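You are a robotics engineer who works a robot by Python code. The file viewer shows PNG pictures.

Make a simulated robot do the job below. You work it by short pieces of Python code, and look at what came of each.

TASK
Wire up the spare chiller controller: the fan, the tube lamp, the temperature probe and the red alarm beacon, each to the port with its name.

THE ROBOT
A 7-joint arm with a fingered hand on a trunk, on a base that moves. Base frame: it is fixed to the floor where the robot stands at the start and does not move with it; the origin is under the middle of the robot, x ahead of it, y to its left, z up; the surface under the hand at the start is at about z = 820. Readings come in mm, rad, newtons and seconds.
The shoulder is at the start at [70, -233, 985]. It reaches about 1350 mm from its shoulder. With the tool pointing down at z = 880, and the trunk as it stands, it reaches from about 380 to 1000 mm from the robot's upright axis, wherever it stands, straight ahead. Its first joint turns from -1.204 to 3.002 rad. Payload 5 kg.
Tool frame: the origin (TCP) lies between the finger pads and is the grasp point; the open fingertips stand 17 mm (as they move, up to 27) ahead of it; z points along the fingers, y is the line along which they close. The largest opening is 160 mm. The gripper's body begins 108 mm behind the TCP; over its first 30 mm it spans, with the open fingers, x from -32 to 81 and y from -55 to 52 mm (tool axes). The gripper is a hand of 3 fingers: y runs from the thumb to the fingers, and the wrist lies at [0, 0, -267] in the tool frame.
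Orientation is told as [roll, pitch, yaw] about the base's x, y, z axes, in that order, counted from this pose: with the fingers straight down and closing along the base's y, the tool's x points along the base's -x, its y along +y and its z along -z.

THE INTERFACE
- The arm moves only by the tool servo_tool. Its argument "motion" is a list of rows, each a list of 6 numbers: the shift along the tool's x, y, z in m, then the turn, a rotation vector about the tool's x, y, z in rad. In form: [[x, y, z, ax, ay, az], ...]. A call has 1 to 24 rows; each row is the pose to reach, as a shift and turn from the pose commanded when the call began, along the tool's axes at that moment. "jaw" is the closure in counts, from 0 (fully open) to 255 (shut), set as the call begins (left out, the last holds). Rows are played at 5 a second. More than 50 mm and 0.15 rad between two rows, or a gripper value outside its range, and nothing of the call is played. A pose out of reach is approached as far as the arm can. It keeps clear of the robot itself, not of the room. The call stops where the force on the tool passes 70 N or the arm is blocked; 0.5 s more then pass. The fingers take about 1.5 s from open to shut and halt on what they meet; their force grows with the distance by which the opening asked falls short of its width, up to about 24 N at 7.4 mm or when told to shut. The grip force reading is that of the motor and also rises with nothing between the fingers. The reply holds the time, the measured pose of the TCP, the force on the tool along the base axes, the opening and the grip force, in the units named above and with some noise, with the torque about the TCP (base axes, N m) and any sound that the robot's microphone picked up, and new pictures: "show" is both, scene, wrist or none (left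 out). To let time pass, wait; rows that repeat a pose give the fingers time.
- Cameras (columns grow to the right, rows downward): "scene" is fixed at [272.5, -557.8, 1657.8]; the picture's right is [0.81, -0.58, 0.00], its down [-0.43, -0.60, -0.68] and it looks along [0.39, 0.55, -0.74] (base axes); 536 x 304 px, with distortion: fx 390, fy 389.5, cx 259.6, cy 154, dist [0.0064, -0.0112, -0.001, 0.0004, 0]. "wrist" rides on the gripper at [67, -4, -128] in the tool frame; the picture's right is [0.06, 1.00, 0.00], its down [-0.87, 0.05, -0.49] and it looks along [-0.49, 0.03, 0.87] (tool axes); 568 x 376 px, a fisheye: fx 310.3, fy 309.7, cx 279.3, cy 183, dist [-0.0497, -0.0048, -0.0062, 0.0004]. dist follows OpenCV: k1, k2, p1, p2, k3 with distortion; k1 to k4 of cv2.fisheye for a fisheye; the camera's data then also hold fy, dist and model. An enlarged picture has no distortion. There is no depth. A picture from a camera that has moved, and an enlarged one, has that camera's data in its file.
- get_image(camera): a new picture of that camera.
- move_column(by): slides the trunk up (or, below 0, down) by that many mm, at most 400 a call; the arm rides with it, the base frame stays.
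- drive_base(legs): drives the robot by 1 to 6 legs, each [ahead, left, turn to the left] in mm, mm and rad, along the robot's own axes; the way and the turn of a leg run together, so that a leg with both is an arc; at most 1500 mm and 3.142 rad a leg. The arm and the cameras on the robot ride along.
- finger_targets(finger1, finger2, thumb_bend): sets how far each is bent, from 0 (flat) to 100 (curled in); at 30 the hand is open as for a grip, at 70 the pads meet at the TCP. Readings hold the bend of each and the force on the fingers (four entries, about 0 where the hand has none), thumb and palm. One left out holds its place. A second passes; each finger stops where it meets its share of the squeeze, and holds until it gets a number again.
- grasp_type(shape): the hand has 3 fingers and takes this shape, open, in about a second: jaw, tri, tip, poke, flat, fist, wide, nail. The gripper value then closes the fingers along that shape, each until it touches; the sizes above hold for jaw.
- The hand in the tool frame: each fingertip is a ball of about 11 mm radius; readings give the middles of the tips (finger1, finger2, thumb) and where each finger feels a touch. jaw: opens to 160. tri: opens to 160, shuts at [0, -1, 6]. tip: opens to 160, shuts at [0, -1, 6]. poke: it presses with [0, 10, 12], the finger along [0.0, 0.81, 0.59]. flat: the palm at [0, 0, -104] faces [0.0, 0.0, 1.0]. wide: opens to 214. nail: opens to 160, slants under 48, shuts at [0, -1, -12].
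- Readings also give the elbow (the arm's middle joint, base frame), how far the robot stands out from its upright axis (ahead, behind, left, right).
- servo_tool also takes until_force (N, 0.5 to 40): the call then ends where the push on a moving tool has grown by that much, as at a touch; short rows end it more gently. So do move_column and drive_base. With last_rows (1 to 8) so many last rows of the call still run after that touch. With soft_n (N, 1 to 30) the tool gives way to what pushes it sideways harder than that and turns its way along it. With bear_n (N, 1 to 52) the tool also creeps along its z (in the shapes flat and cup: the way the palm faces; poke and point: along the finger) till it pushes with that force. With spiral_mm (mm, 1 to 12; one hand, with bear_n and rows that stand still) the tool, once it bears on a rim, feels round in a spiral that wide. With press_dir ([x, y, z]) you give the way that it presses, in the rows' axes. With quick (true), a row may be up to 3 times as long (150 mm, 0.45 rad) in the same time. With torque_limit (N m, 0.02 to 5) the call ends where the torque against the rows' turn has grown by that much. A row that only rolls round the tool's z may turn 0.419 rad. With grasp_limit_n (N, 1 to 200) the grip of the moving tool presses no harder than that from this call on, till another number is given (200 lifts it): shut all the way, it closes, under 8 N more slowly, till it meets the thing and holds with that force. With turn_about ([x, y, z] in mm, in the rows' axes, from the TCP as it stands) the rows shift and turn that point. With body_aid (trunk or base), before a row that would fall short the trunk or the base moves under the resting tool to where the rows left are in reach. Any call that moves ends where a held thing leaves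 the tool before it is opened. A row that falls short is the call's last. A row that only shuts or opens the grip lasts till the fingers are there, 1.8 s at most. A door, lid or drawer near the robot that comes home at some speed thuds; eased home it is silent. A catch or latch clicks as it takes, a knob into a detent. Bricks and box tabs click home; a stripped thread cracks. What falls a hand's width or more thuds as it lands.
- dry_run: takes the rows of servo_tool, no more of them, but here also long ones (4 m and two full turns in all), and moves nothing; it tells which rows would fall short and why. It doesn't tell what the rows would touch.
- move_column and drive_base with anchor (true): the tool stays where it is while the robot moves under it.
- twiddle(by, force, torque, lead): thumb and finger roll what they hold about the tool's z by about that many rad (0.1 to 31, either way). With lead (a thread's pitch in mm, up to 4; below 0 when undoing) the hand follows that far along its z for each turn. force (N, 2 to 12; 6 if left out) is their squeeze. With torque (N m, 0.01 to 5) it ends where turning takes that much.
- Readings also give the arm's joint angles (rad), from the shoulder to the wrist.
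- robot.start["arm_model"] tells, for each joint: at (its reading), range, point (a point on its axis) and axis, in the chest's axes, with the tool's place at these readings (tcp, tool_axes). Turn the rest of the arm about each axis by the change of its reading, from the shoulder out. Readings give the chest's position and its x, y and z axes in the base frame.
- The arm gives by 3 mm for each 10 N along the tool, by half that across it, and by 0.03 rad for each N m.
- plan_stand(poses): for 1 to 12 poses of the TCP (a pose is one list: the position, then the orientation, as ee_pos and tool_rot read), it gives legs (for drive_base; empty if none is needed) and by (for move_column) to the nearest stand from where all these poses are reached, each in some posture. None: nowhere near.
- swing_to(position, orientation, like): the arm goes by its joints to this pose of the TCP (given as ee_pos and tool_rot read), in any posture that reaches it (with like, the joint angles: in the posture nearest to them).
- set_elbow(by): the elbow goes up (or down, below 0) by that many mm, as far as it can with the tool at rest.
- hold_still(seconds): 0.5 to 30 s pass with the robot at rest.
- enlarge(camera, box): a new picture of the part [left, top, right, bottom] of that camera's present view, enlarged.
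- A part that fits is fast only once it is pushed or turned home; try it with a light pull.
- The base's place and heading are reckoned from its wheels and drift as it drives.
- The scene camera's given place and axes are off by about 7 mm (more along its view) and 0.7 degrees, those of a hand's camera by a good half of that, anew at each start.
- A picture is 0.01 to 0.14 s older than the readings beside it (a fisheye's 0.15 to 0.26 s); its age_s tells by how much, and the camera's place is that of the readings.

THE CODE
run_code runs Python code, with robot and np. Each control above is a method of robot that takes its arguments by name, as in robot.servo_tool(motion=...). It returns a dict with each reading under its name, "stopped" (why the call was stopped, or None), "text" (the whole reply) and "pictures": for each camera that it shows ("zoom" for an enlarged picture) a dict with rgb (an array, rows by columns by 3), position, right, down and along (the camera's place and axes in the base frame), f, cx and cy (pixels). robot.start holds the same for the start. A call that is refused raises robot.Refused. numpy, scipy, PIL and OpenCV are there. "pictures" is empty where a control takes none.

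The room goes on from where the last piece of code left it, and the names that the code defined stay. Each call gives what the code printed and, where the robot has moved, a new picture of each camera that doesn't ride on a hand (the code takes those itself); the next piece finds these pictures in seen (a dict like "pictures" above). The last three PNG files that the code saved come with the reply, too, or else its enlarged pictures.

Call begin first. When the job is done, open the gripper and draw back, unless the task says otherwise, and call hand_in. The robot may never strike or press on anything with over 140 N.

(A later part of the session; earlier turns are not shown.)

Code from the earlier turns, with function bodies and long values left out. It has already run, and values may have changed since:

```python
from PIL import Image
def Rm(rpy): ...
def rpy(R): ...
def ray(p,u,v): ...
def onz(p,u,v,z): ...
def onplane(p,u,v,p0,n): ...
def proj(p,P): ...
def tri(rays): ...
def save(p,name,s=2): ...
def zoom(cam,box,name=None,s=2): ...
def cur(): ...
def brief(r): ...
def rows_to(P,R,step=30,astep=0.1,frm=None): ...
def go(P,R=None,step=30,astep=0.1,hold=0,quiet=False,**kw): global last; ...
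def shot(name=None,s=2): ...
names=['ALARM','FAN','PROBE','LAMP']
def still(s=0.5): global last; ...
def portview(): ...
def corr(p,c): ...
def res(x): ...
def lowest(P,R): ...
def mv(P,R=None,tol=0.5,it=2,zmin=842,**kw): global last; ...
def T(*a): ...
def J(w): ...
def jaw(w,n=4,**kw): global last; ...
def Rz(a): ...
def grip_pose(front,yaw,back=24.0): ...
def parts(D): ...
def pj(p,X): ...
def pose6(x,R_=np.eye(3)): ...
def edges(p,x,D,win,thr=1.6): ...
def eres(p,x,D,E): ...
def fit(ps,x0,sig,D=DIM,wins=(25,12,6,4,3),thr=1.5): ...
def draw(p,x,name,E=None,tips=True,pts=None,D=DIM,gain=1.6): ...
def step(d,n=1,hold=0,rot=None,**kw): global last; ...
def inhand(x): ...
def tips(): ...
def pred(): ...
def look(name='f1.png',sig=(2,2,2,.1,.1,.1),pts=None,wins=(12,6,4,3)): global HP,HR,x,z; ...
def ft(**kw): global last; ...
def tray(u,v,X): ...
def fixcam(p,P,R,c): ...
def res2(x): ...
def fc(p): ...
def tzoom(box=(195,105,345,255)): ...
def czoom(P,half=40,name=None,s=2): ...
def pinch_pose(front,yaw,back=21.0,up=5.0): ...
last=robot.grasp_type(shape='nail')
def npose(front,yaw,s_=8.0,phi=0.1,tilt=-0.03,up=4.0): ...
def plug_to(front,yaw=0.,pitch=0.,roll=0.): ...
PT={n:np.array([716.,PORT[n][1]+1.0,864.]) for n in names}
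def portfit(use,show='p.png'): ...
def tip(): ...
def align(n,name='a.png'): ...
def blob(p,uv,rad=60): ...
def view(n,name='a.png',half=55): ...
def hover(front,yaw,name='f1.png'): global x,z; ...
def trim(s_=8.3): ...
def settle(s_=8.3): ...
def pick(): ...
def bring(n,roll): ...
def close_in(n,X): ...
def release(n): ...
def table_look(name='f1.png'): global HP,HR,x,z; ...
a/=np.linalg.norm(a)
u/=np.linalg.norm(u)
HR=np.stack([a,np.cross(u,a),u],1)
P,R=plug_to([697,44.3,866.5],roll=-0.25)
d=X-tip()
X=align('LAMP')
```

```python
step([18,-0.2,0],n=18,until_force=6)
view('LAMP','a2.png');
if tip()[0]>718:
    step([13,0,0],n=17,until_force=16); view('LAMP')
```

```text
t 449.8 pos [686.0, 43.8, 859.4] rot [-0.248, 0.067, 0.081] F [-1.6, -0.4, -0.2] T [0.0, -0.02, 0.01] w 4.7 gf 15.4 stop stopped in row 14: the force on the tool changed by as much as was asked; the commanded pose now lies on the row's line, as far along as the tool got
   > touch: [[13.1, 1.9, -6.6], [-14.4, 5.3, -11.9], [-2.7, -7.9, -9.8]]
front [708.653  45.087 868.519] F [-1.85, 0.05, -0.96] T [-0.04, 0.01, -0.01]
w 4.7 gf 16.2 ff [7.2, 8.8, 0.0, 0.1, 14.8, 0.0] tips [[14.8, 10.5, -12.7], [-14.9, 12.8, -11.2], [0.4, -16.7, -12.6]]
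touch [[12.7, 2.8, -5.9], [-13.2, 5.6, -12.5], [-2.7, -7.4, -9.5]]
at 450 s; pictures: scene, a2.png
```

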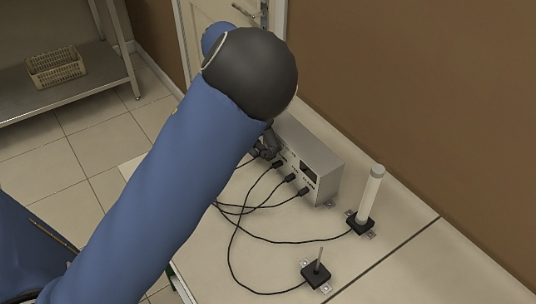

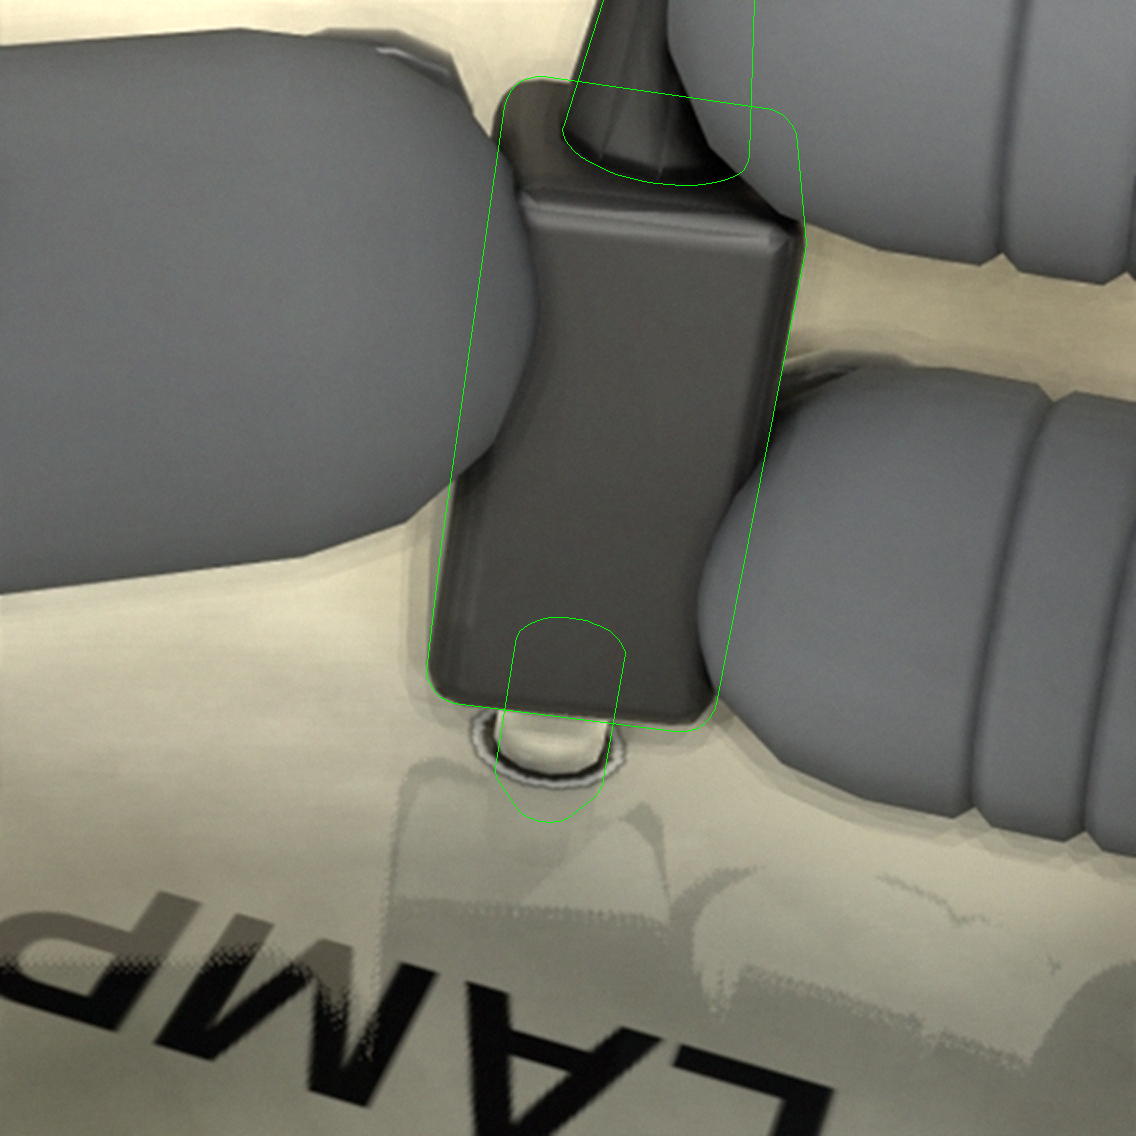

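```python
step([14,0,-0.3],n=18,until_force=16); view('LAMP');
```

```text
t 454.0 pos [693.3, 44.8, 858.5] rot [-0.248, 0.067, 0.083] F [-3.0, 0.1, 0.7] T [0.02, -0.02, 0.04] w 4.6 gf 15.8 stop stopped in row 16: the force on the tool changed by as much as was asked; the commanded pose now lies on the row's line, as far along as the tool got
   > touch: [[13.5, 3.0, -6.1], [-15.6, 6.2, -11.5], [-2.9, -8.4, -8.9]]
   > heard: snap
front [715.932  46.031 867.764] F [-3.61, 1.0, 0.09] T [-0.01, -0.01, 0.08]
w 4.6 gf 16.0 ff [7.7, 11.3, 0.0, 0.1, 14.5, 0.0] tips [[14.2, 9.6, -13.2], [-14.9, 12.8, -11.2], [0.4, -16.7, -12.6]]
touch [[11.7, 2.5, -5.8], [-15.8, 5.8, -12.1], [-1.5, -7.8, -9.5]]
at 454 s; pictures: scene, a.png
```

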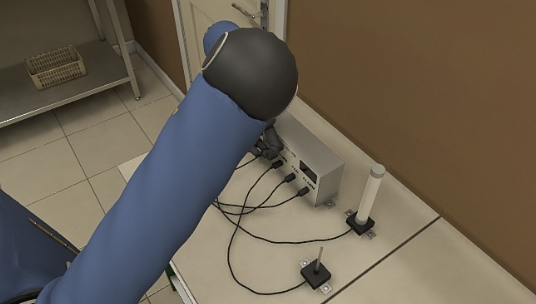

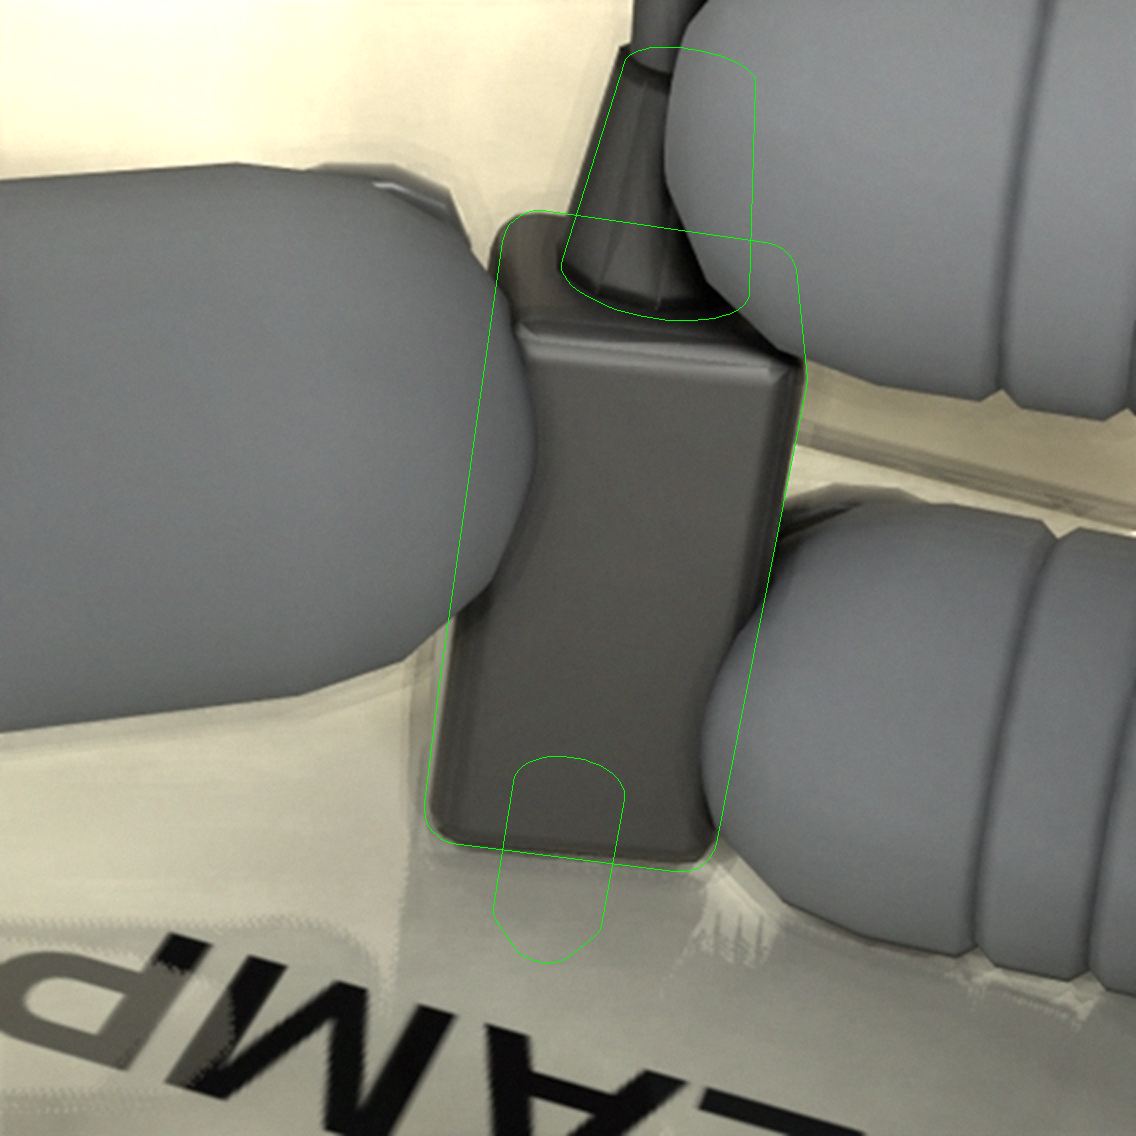

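```python
release('LAMP')
mv([670,20,1010],Rm([0,0,0]),step=20,it=0)
last=robot.grasp_type(shape='jaw')
mv([735,-40,1010],Rm([0,0.2,0]),step=20,it=0,zmin=975); still()
w=fc(shot('w.png')); ims=[]
for n in names:
    zz=czoom(PT[n]+[-12,0,0],48); ims.append(np.clip(zz['rgb']*1.7,0,255).astype(np.uint8))
Image.fromarray(np.vstack([np.hstack(ims[:2]),np.hstack(ims[2:])])).save('m.png')
```

```text
w 24.0 gf 0.1 tips [[14.8, 22.1, -12.4], [-14.9, 24.0, -9.8], [-0.3, -23.0, -13.6]] ff [0.0, 1.3, 0.0, 0.0, 0.4, 0.0] touch [None, [-24.9, 23.7, -11.4], [-13.8, -58.1, -74.6]] F [-2.2, 0.7, -0.8]
t 456.4 pos [693.8, 43.8, 857.4] rot [-0.247, 0.067, 0.083] F [-2.2, 0.7, -0.8] T [0.05, -0.07, 0.02] w 24.0 gf 0.1 stop None
t 457.2 pos [686.7, 43.7, 857.7] rot [-0.248, 0.067, 0.081] F [0.3, -0.6, -0.1] T [0.04, 0.02, -0.01] w 23.0 gf 0.1 stop None
t 459.4 pos [680.8, 54.8, 900.5] rot [-0.247, 0.067, 0.081] F [0.7, 0.1, -0.1] T [-0.01, -0.02, -0.02] w 23.0 gf 0.0 stop None
t 461.3 pos [671.8, 18.2, 1012.7] rot [0.0, -0.001, 0.002] F [-0.5, 0.5, -0.2] T [-0.01, -0.03, 0.01] w 23.0 gf 0.1 stop None
t 464.0 pos [734.6, -40.0, 1007.8] rot [0.004, 0.204, -0.002] F [-0.4, 0.0, -0.3] T [0.01, -0.01, 0.02] w 159.9 gf 0.1 stop None
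at 465 s; pictures: scene, a2.png, w.png, m.png
```

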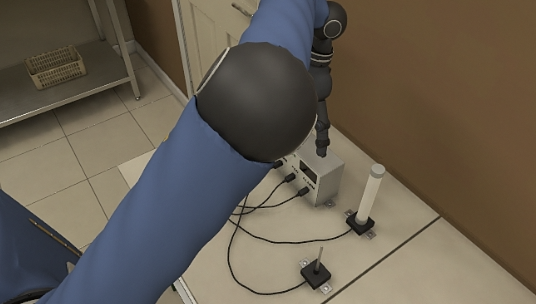

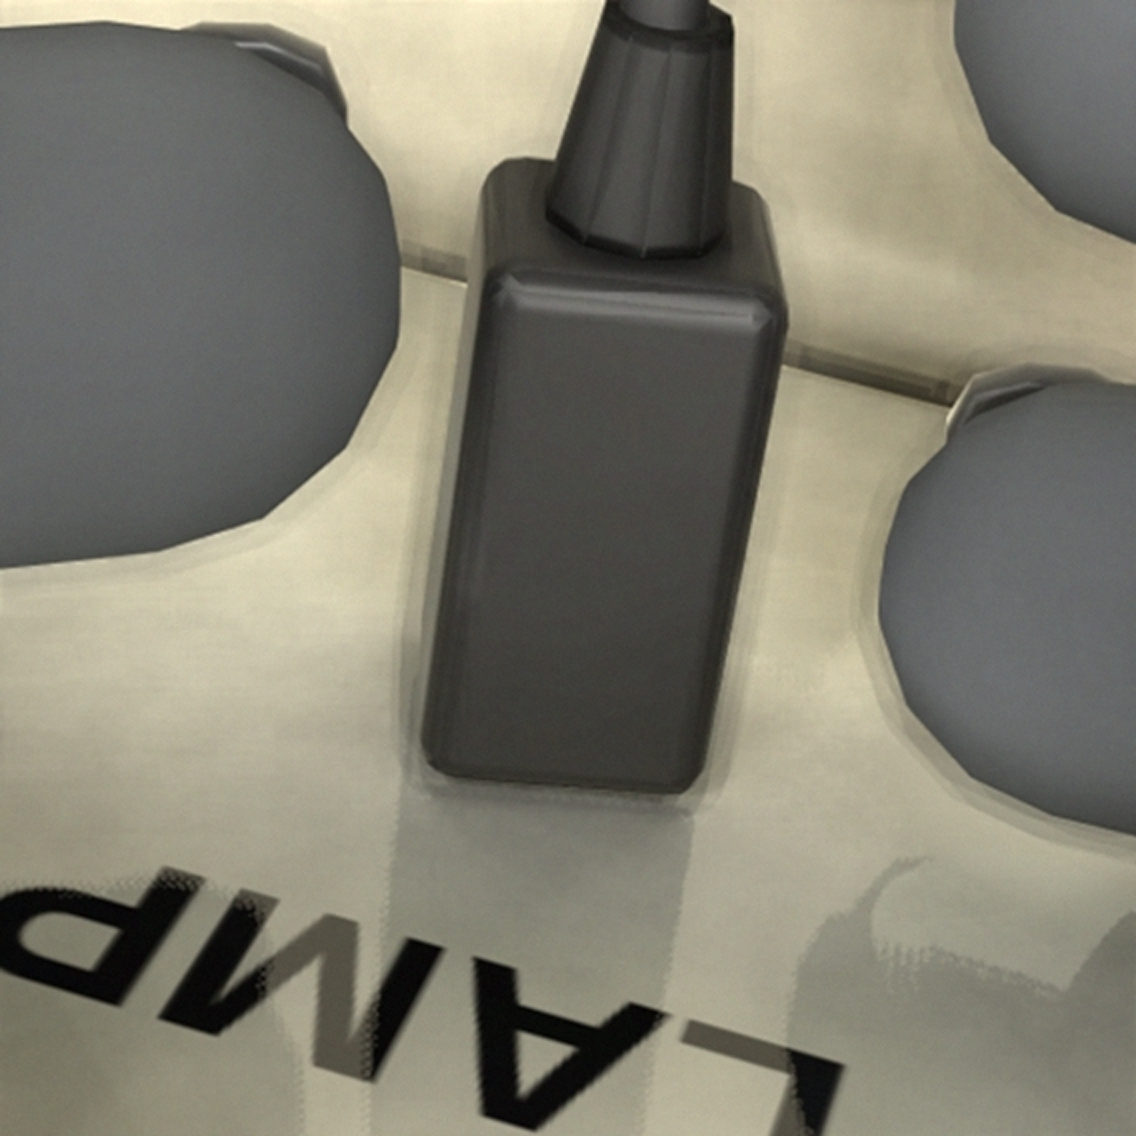

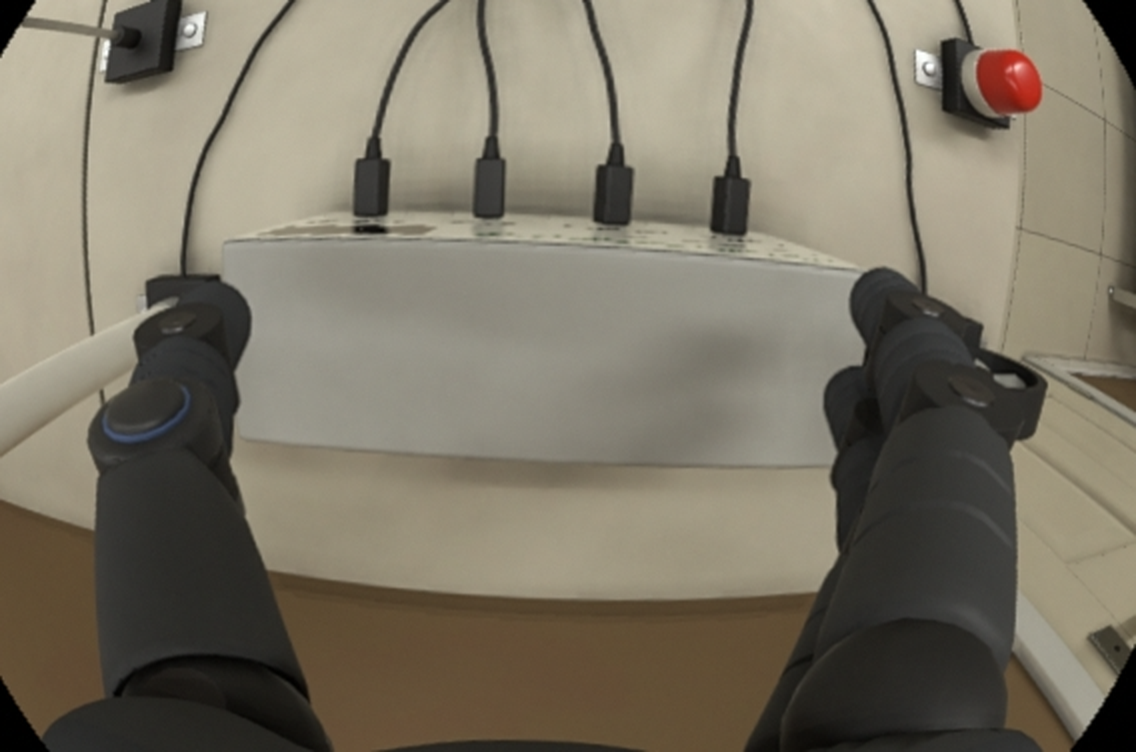

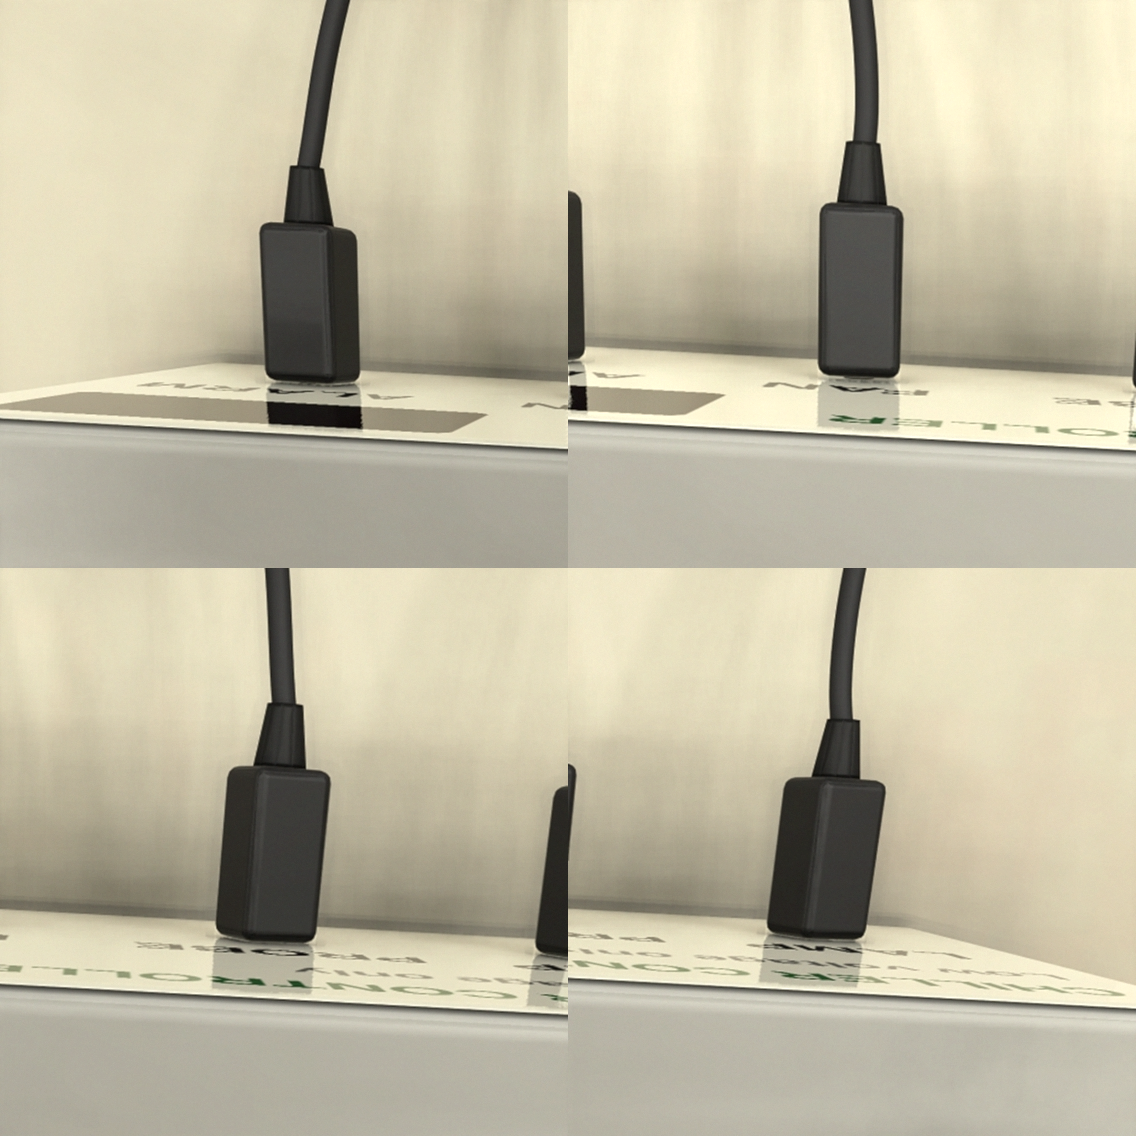

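```python
mv([640,-40,1060],Rm([0,0,0]),step=25,it=0)
mv([520,-40,1100],Rm([0,0,0]),step=25,it=0); still(); shot('w.png')
mv([551,258,1170],Rm([0,0,0]),step=30,it=0); still(2)
zoom('scene',[150,80,420,304],'z1.png'); zoom('scene',[190,130,330,250],'z2.png'); print(last['grip_width'])
```

```text
t 466.3 pos [638.6, -37.9, 1056.3] rot [-0.004, 0.0, 0.005] F [1.0, -0.3, 0.5] T [0.01, -0.01, 0.0] w 159.9 gf 0.1 stop None
t 468.0 pos [524.2, -40.6, 1103.0] rot [0.001, 0.0, -0.003] F [-0.5, -0.4, 0.6] T [0.04, 0.02, 0.01] w 159.9 gf 0.0 stop None
t 471.4 pos [550.4, 258.5, 1170.1] rot [0.001, 0.0, -0.003] F [0.4, 0.1, -0.5] T [0.06, 0.03, 0.0] w 159.9 gf 0.0 stop None
159.9
at 473 s; pictures: scene, w.png, z1.png, z2.png
```

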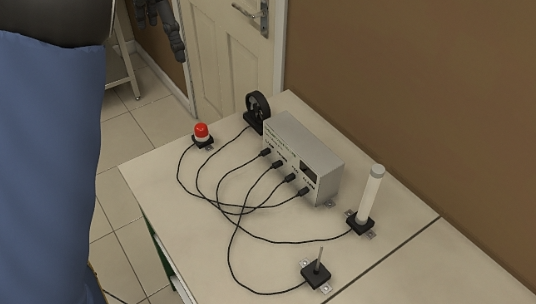

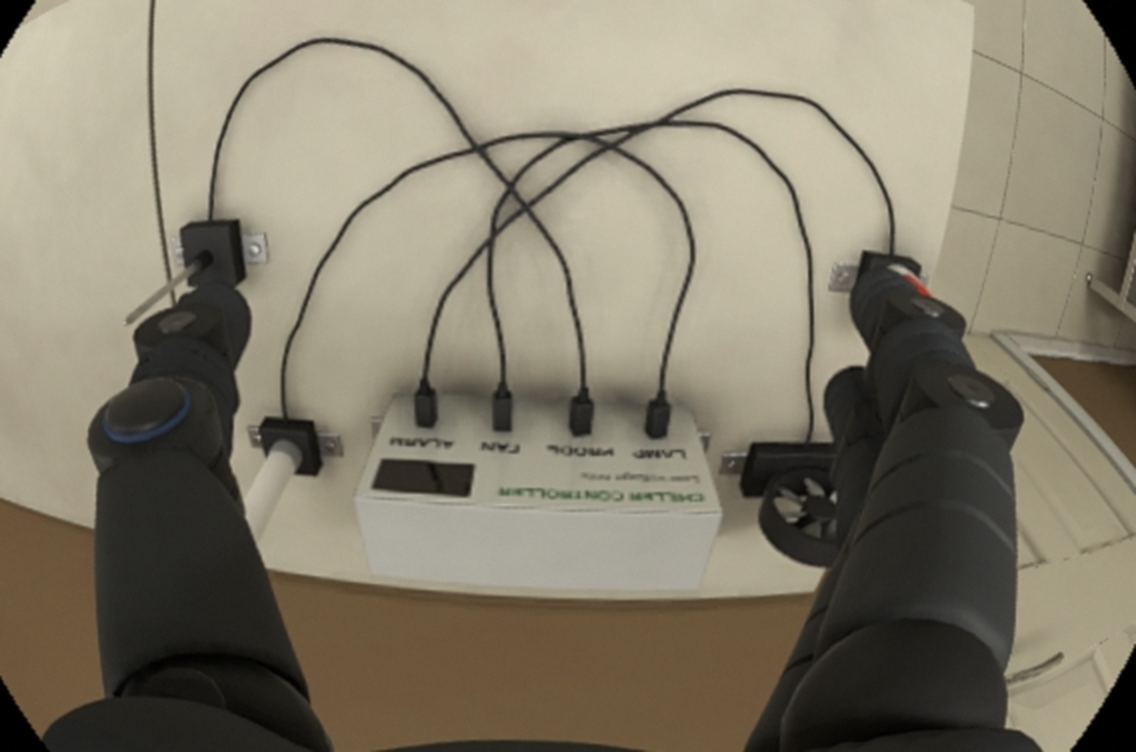

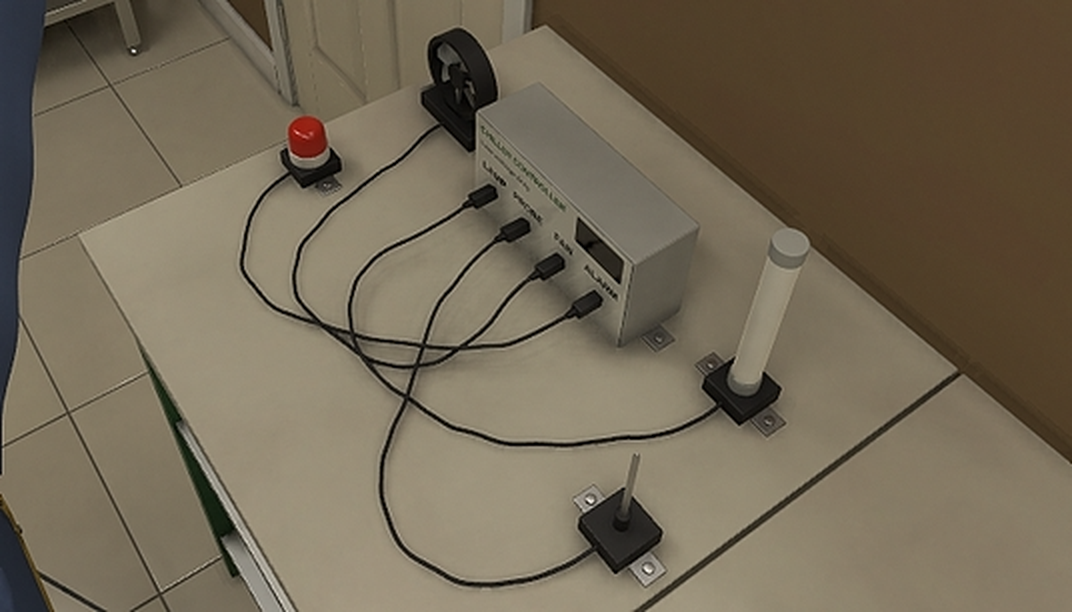

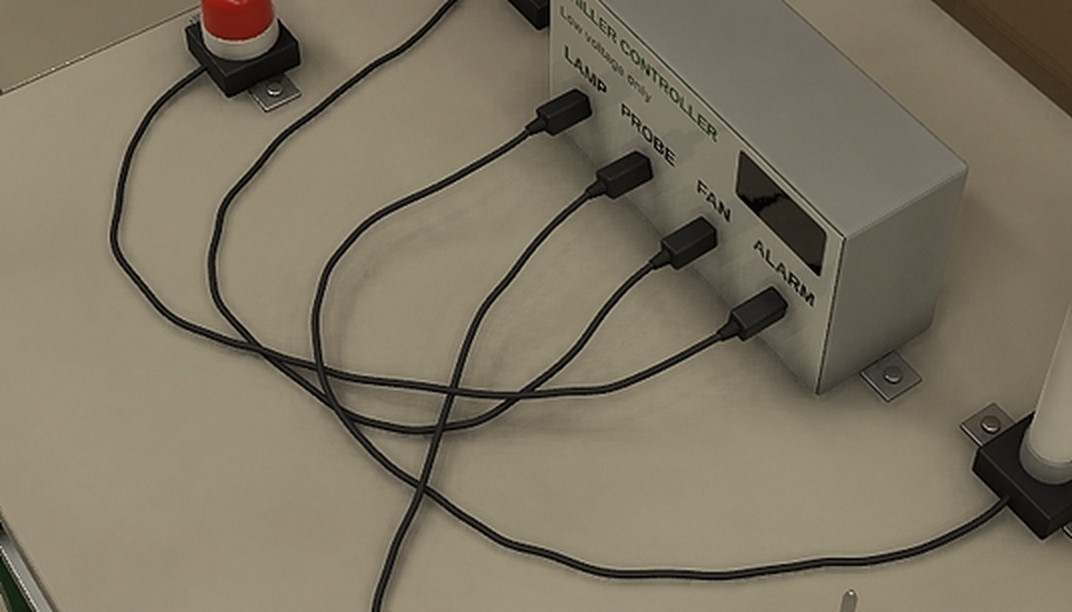

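Request:
hand_in()

```text
Handed in.
```

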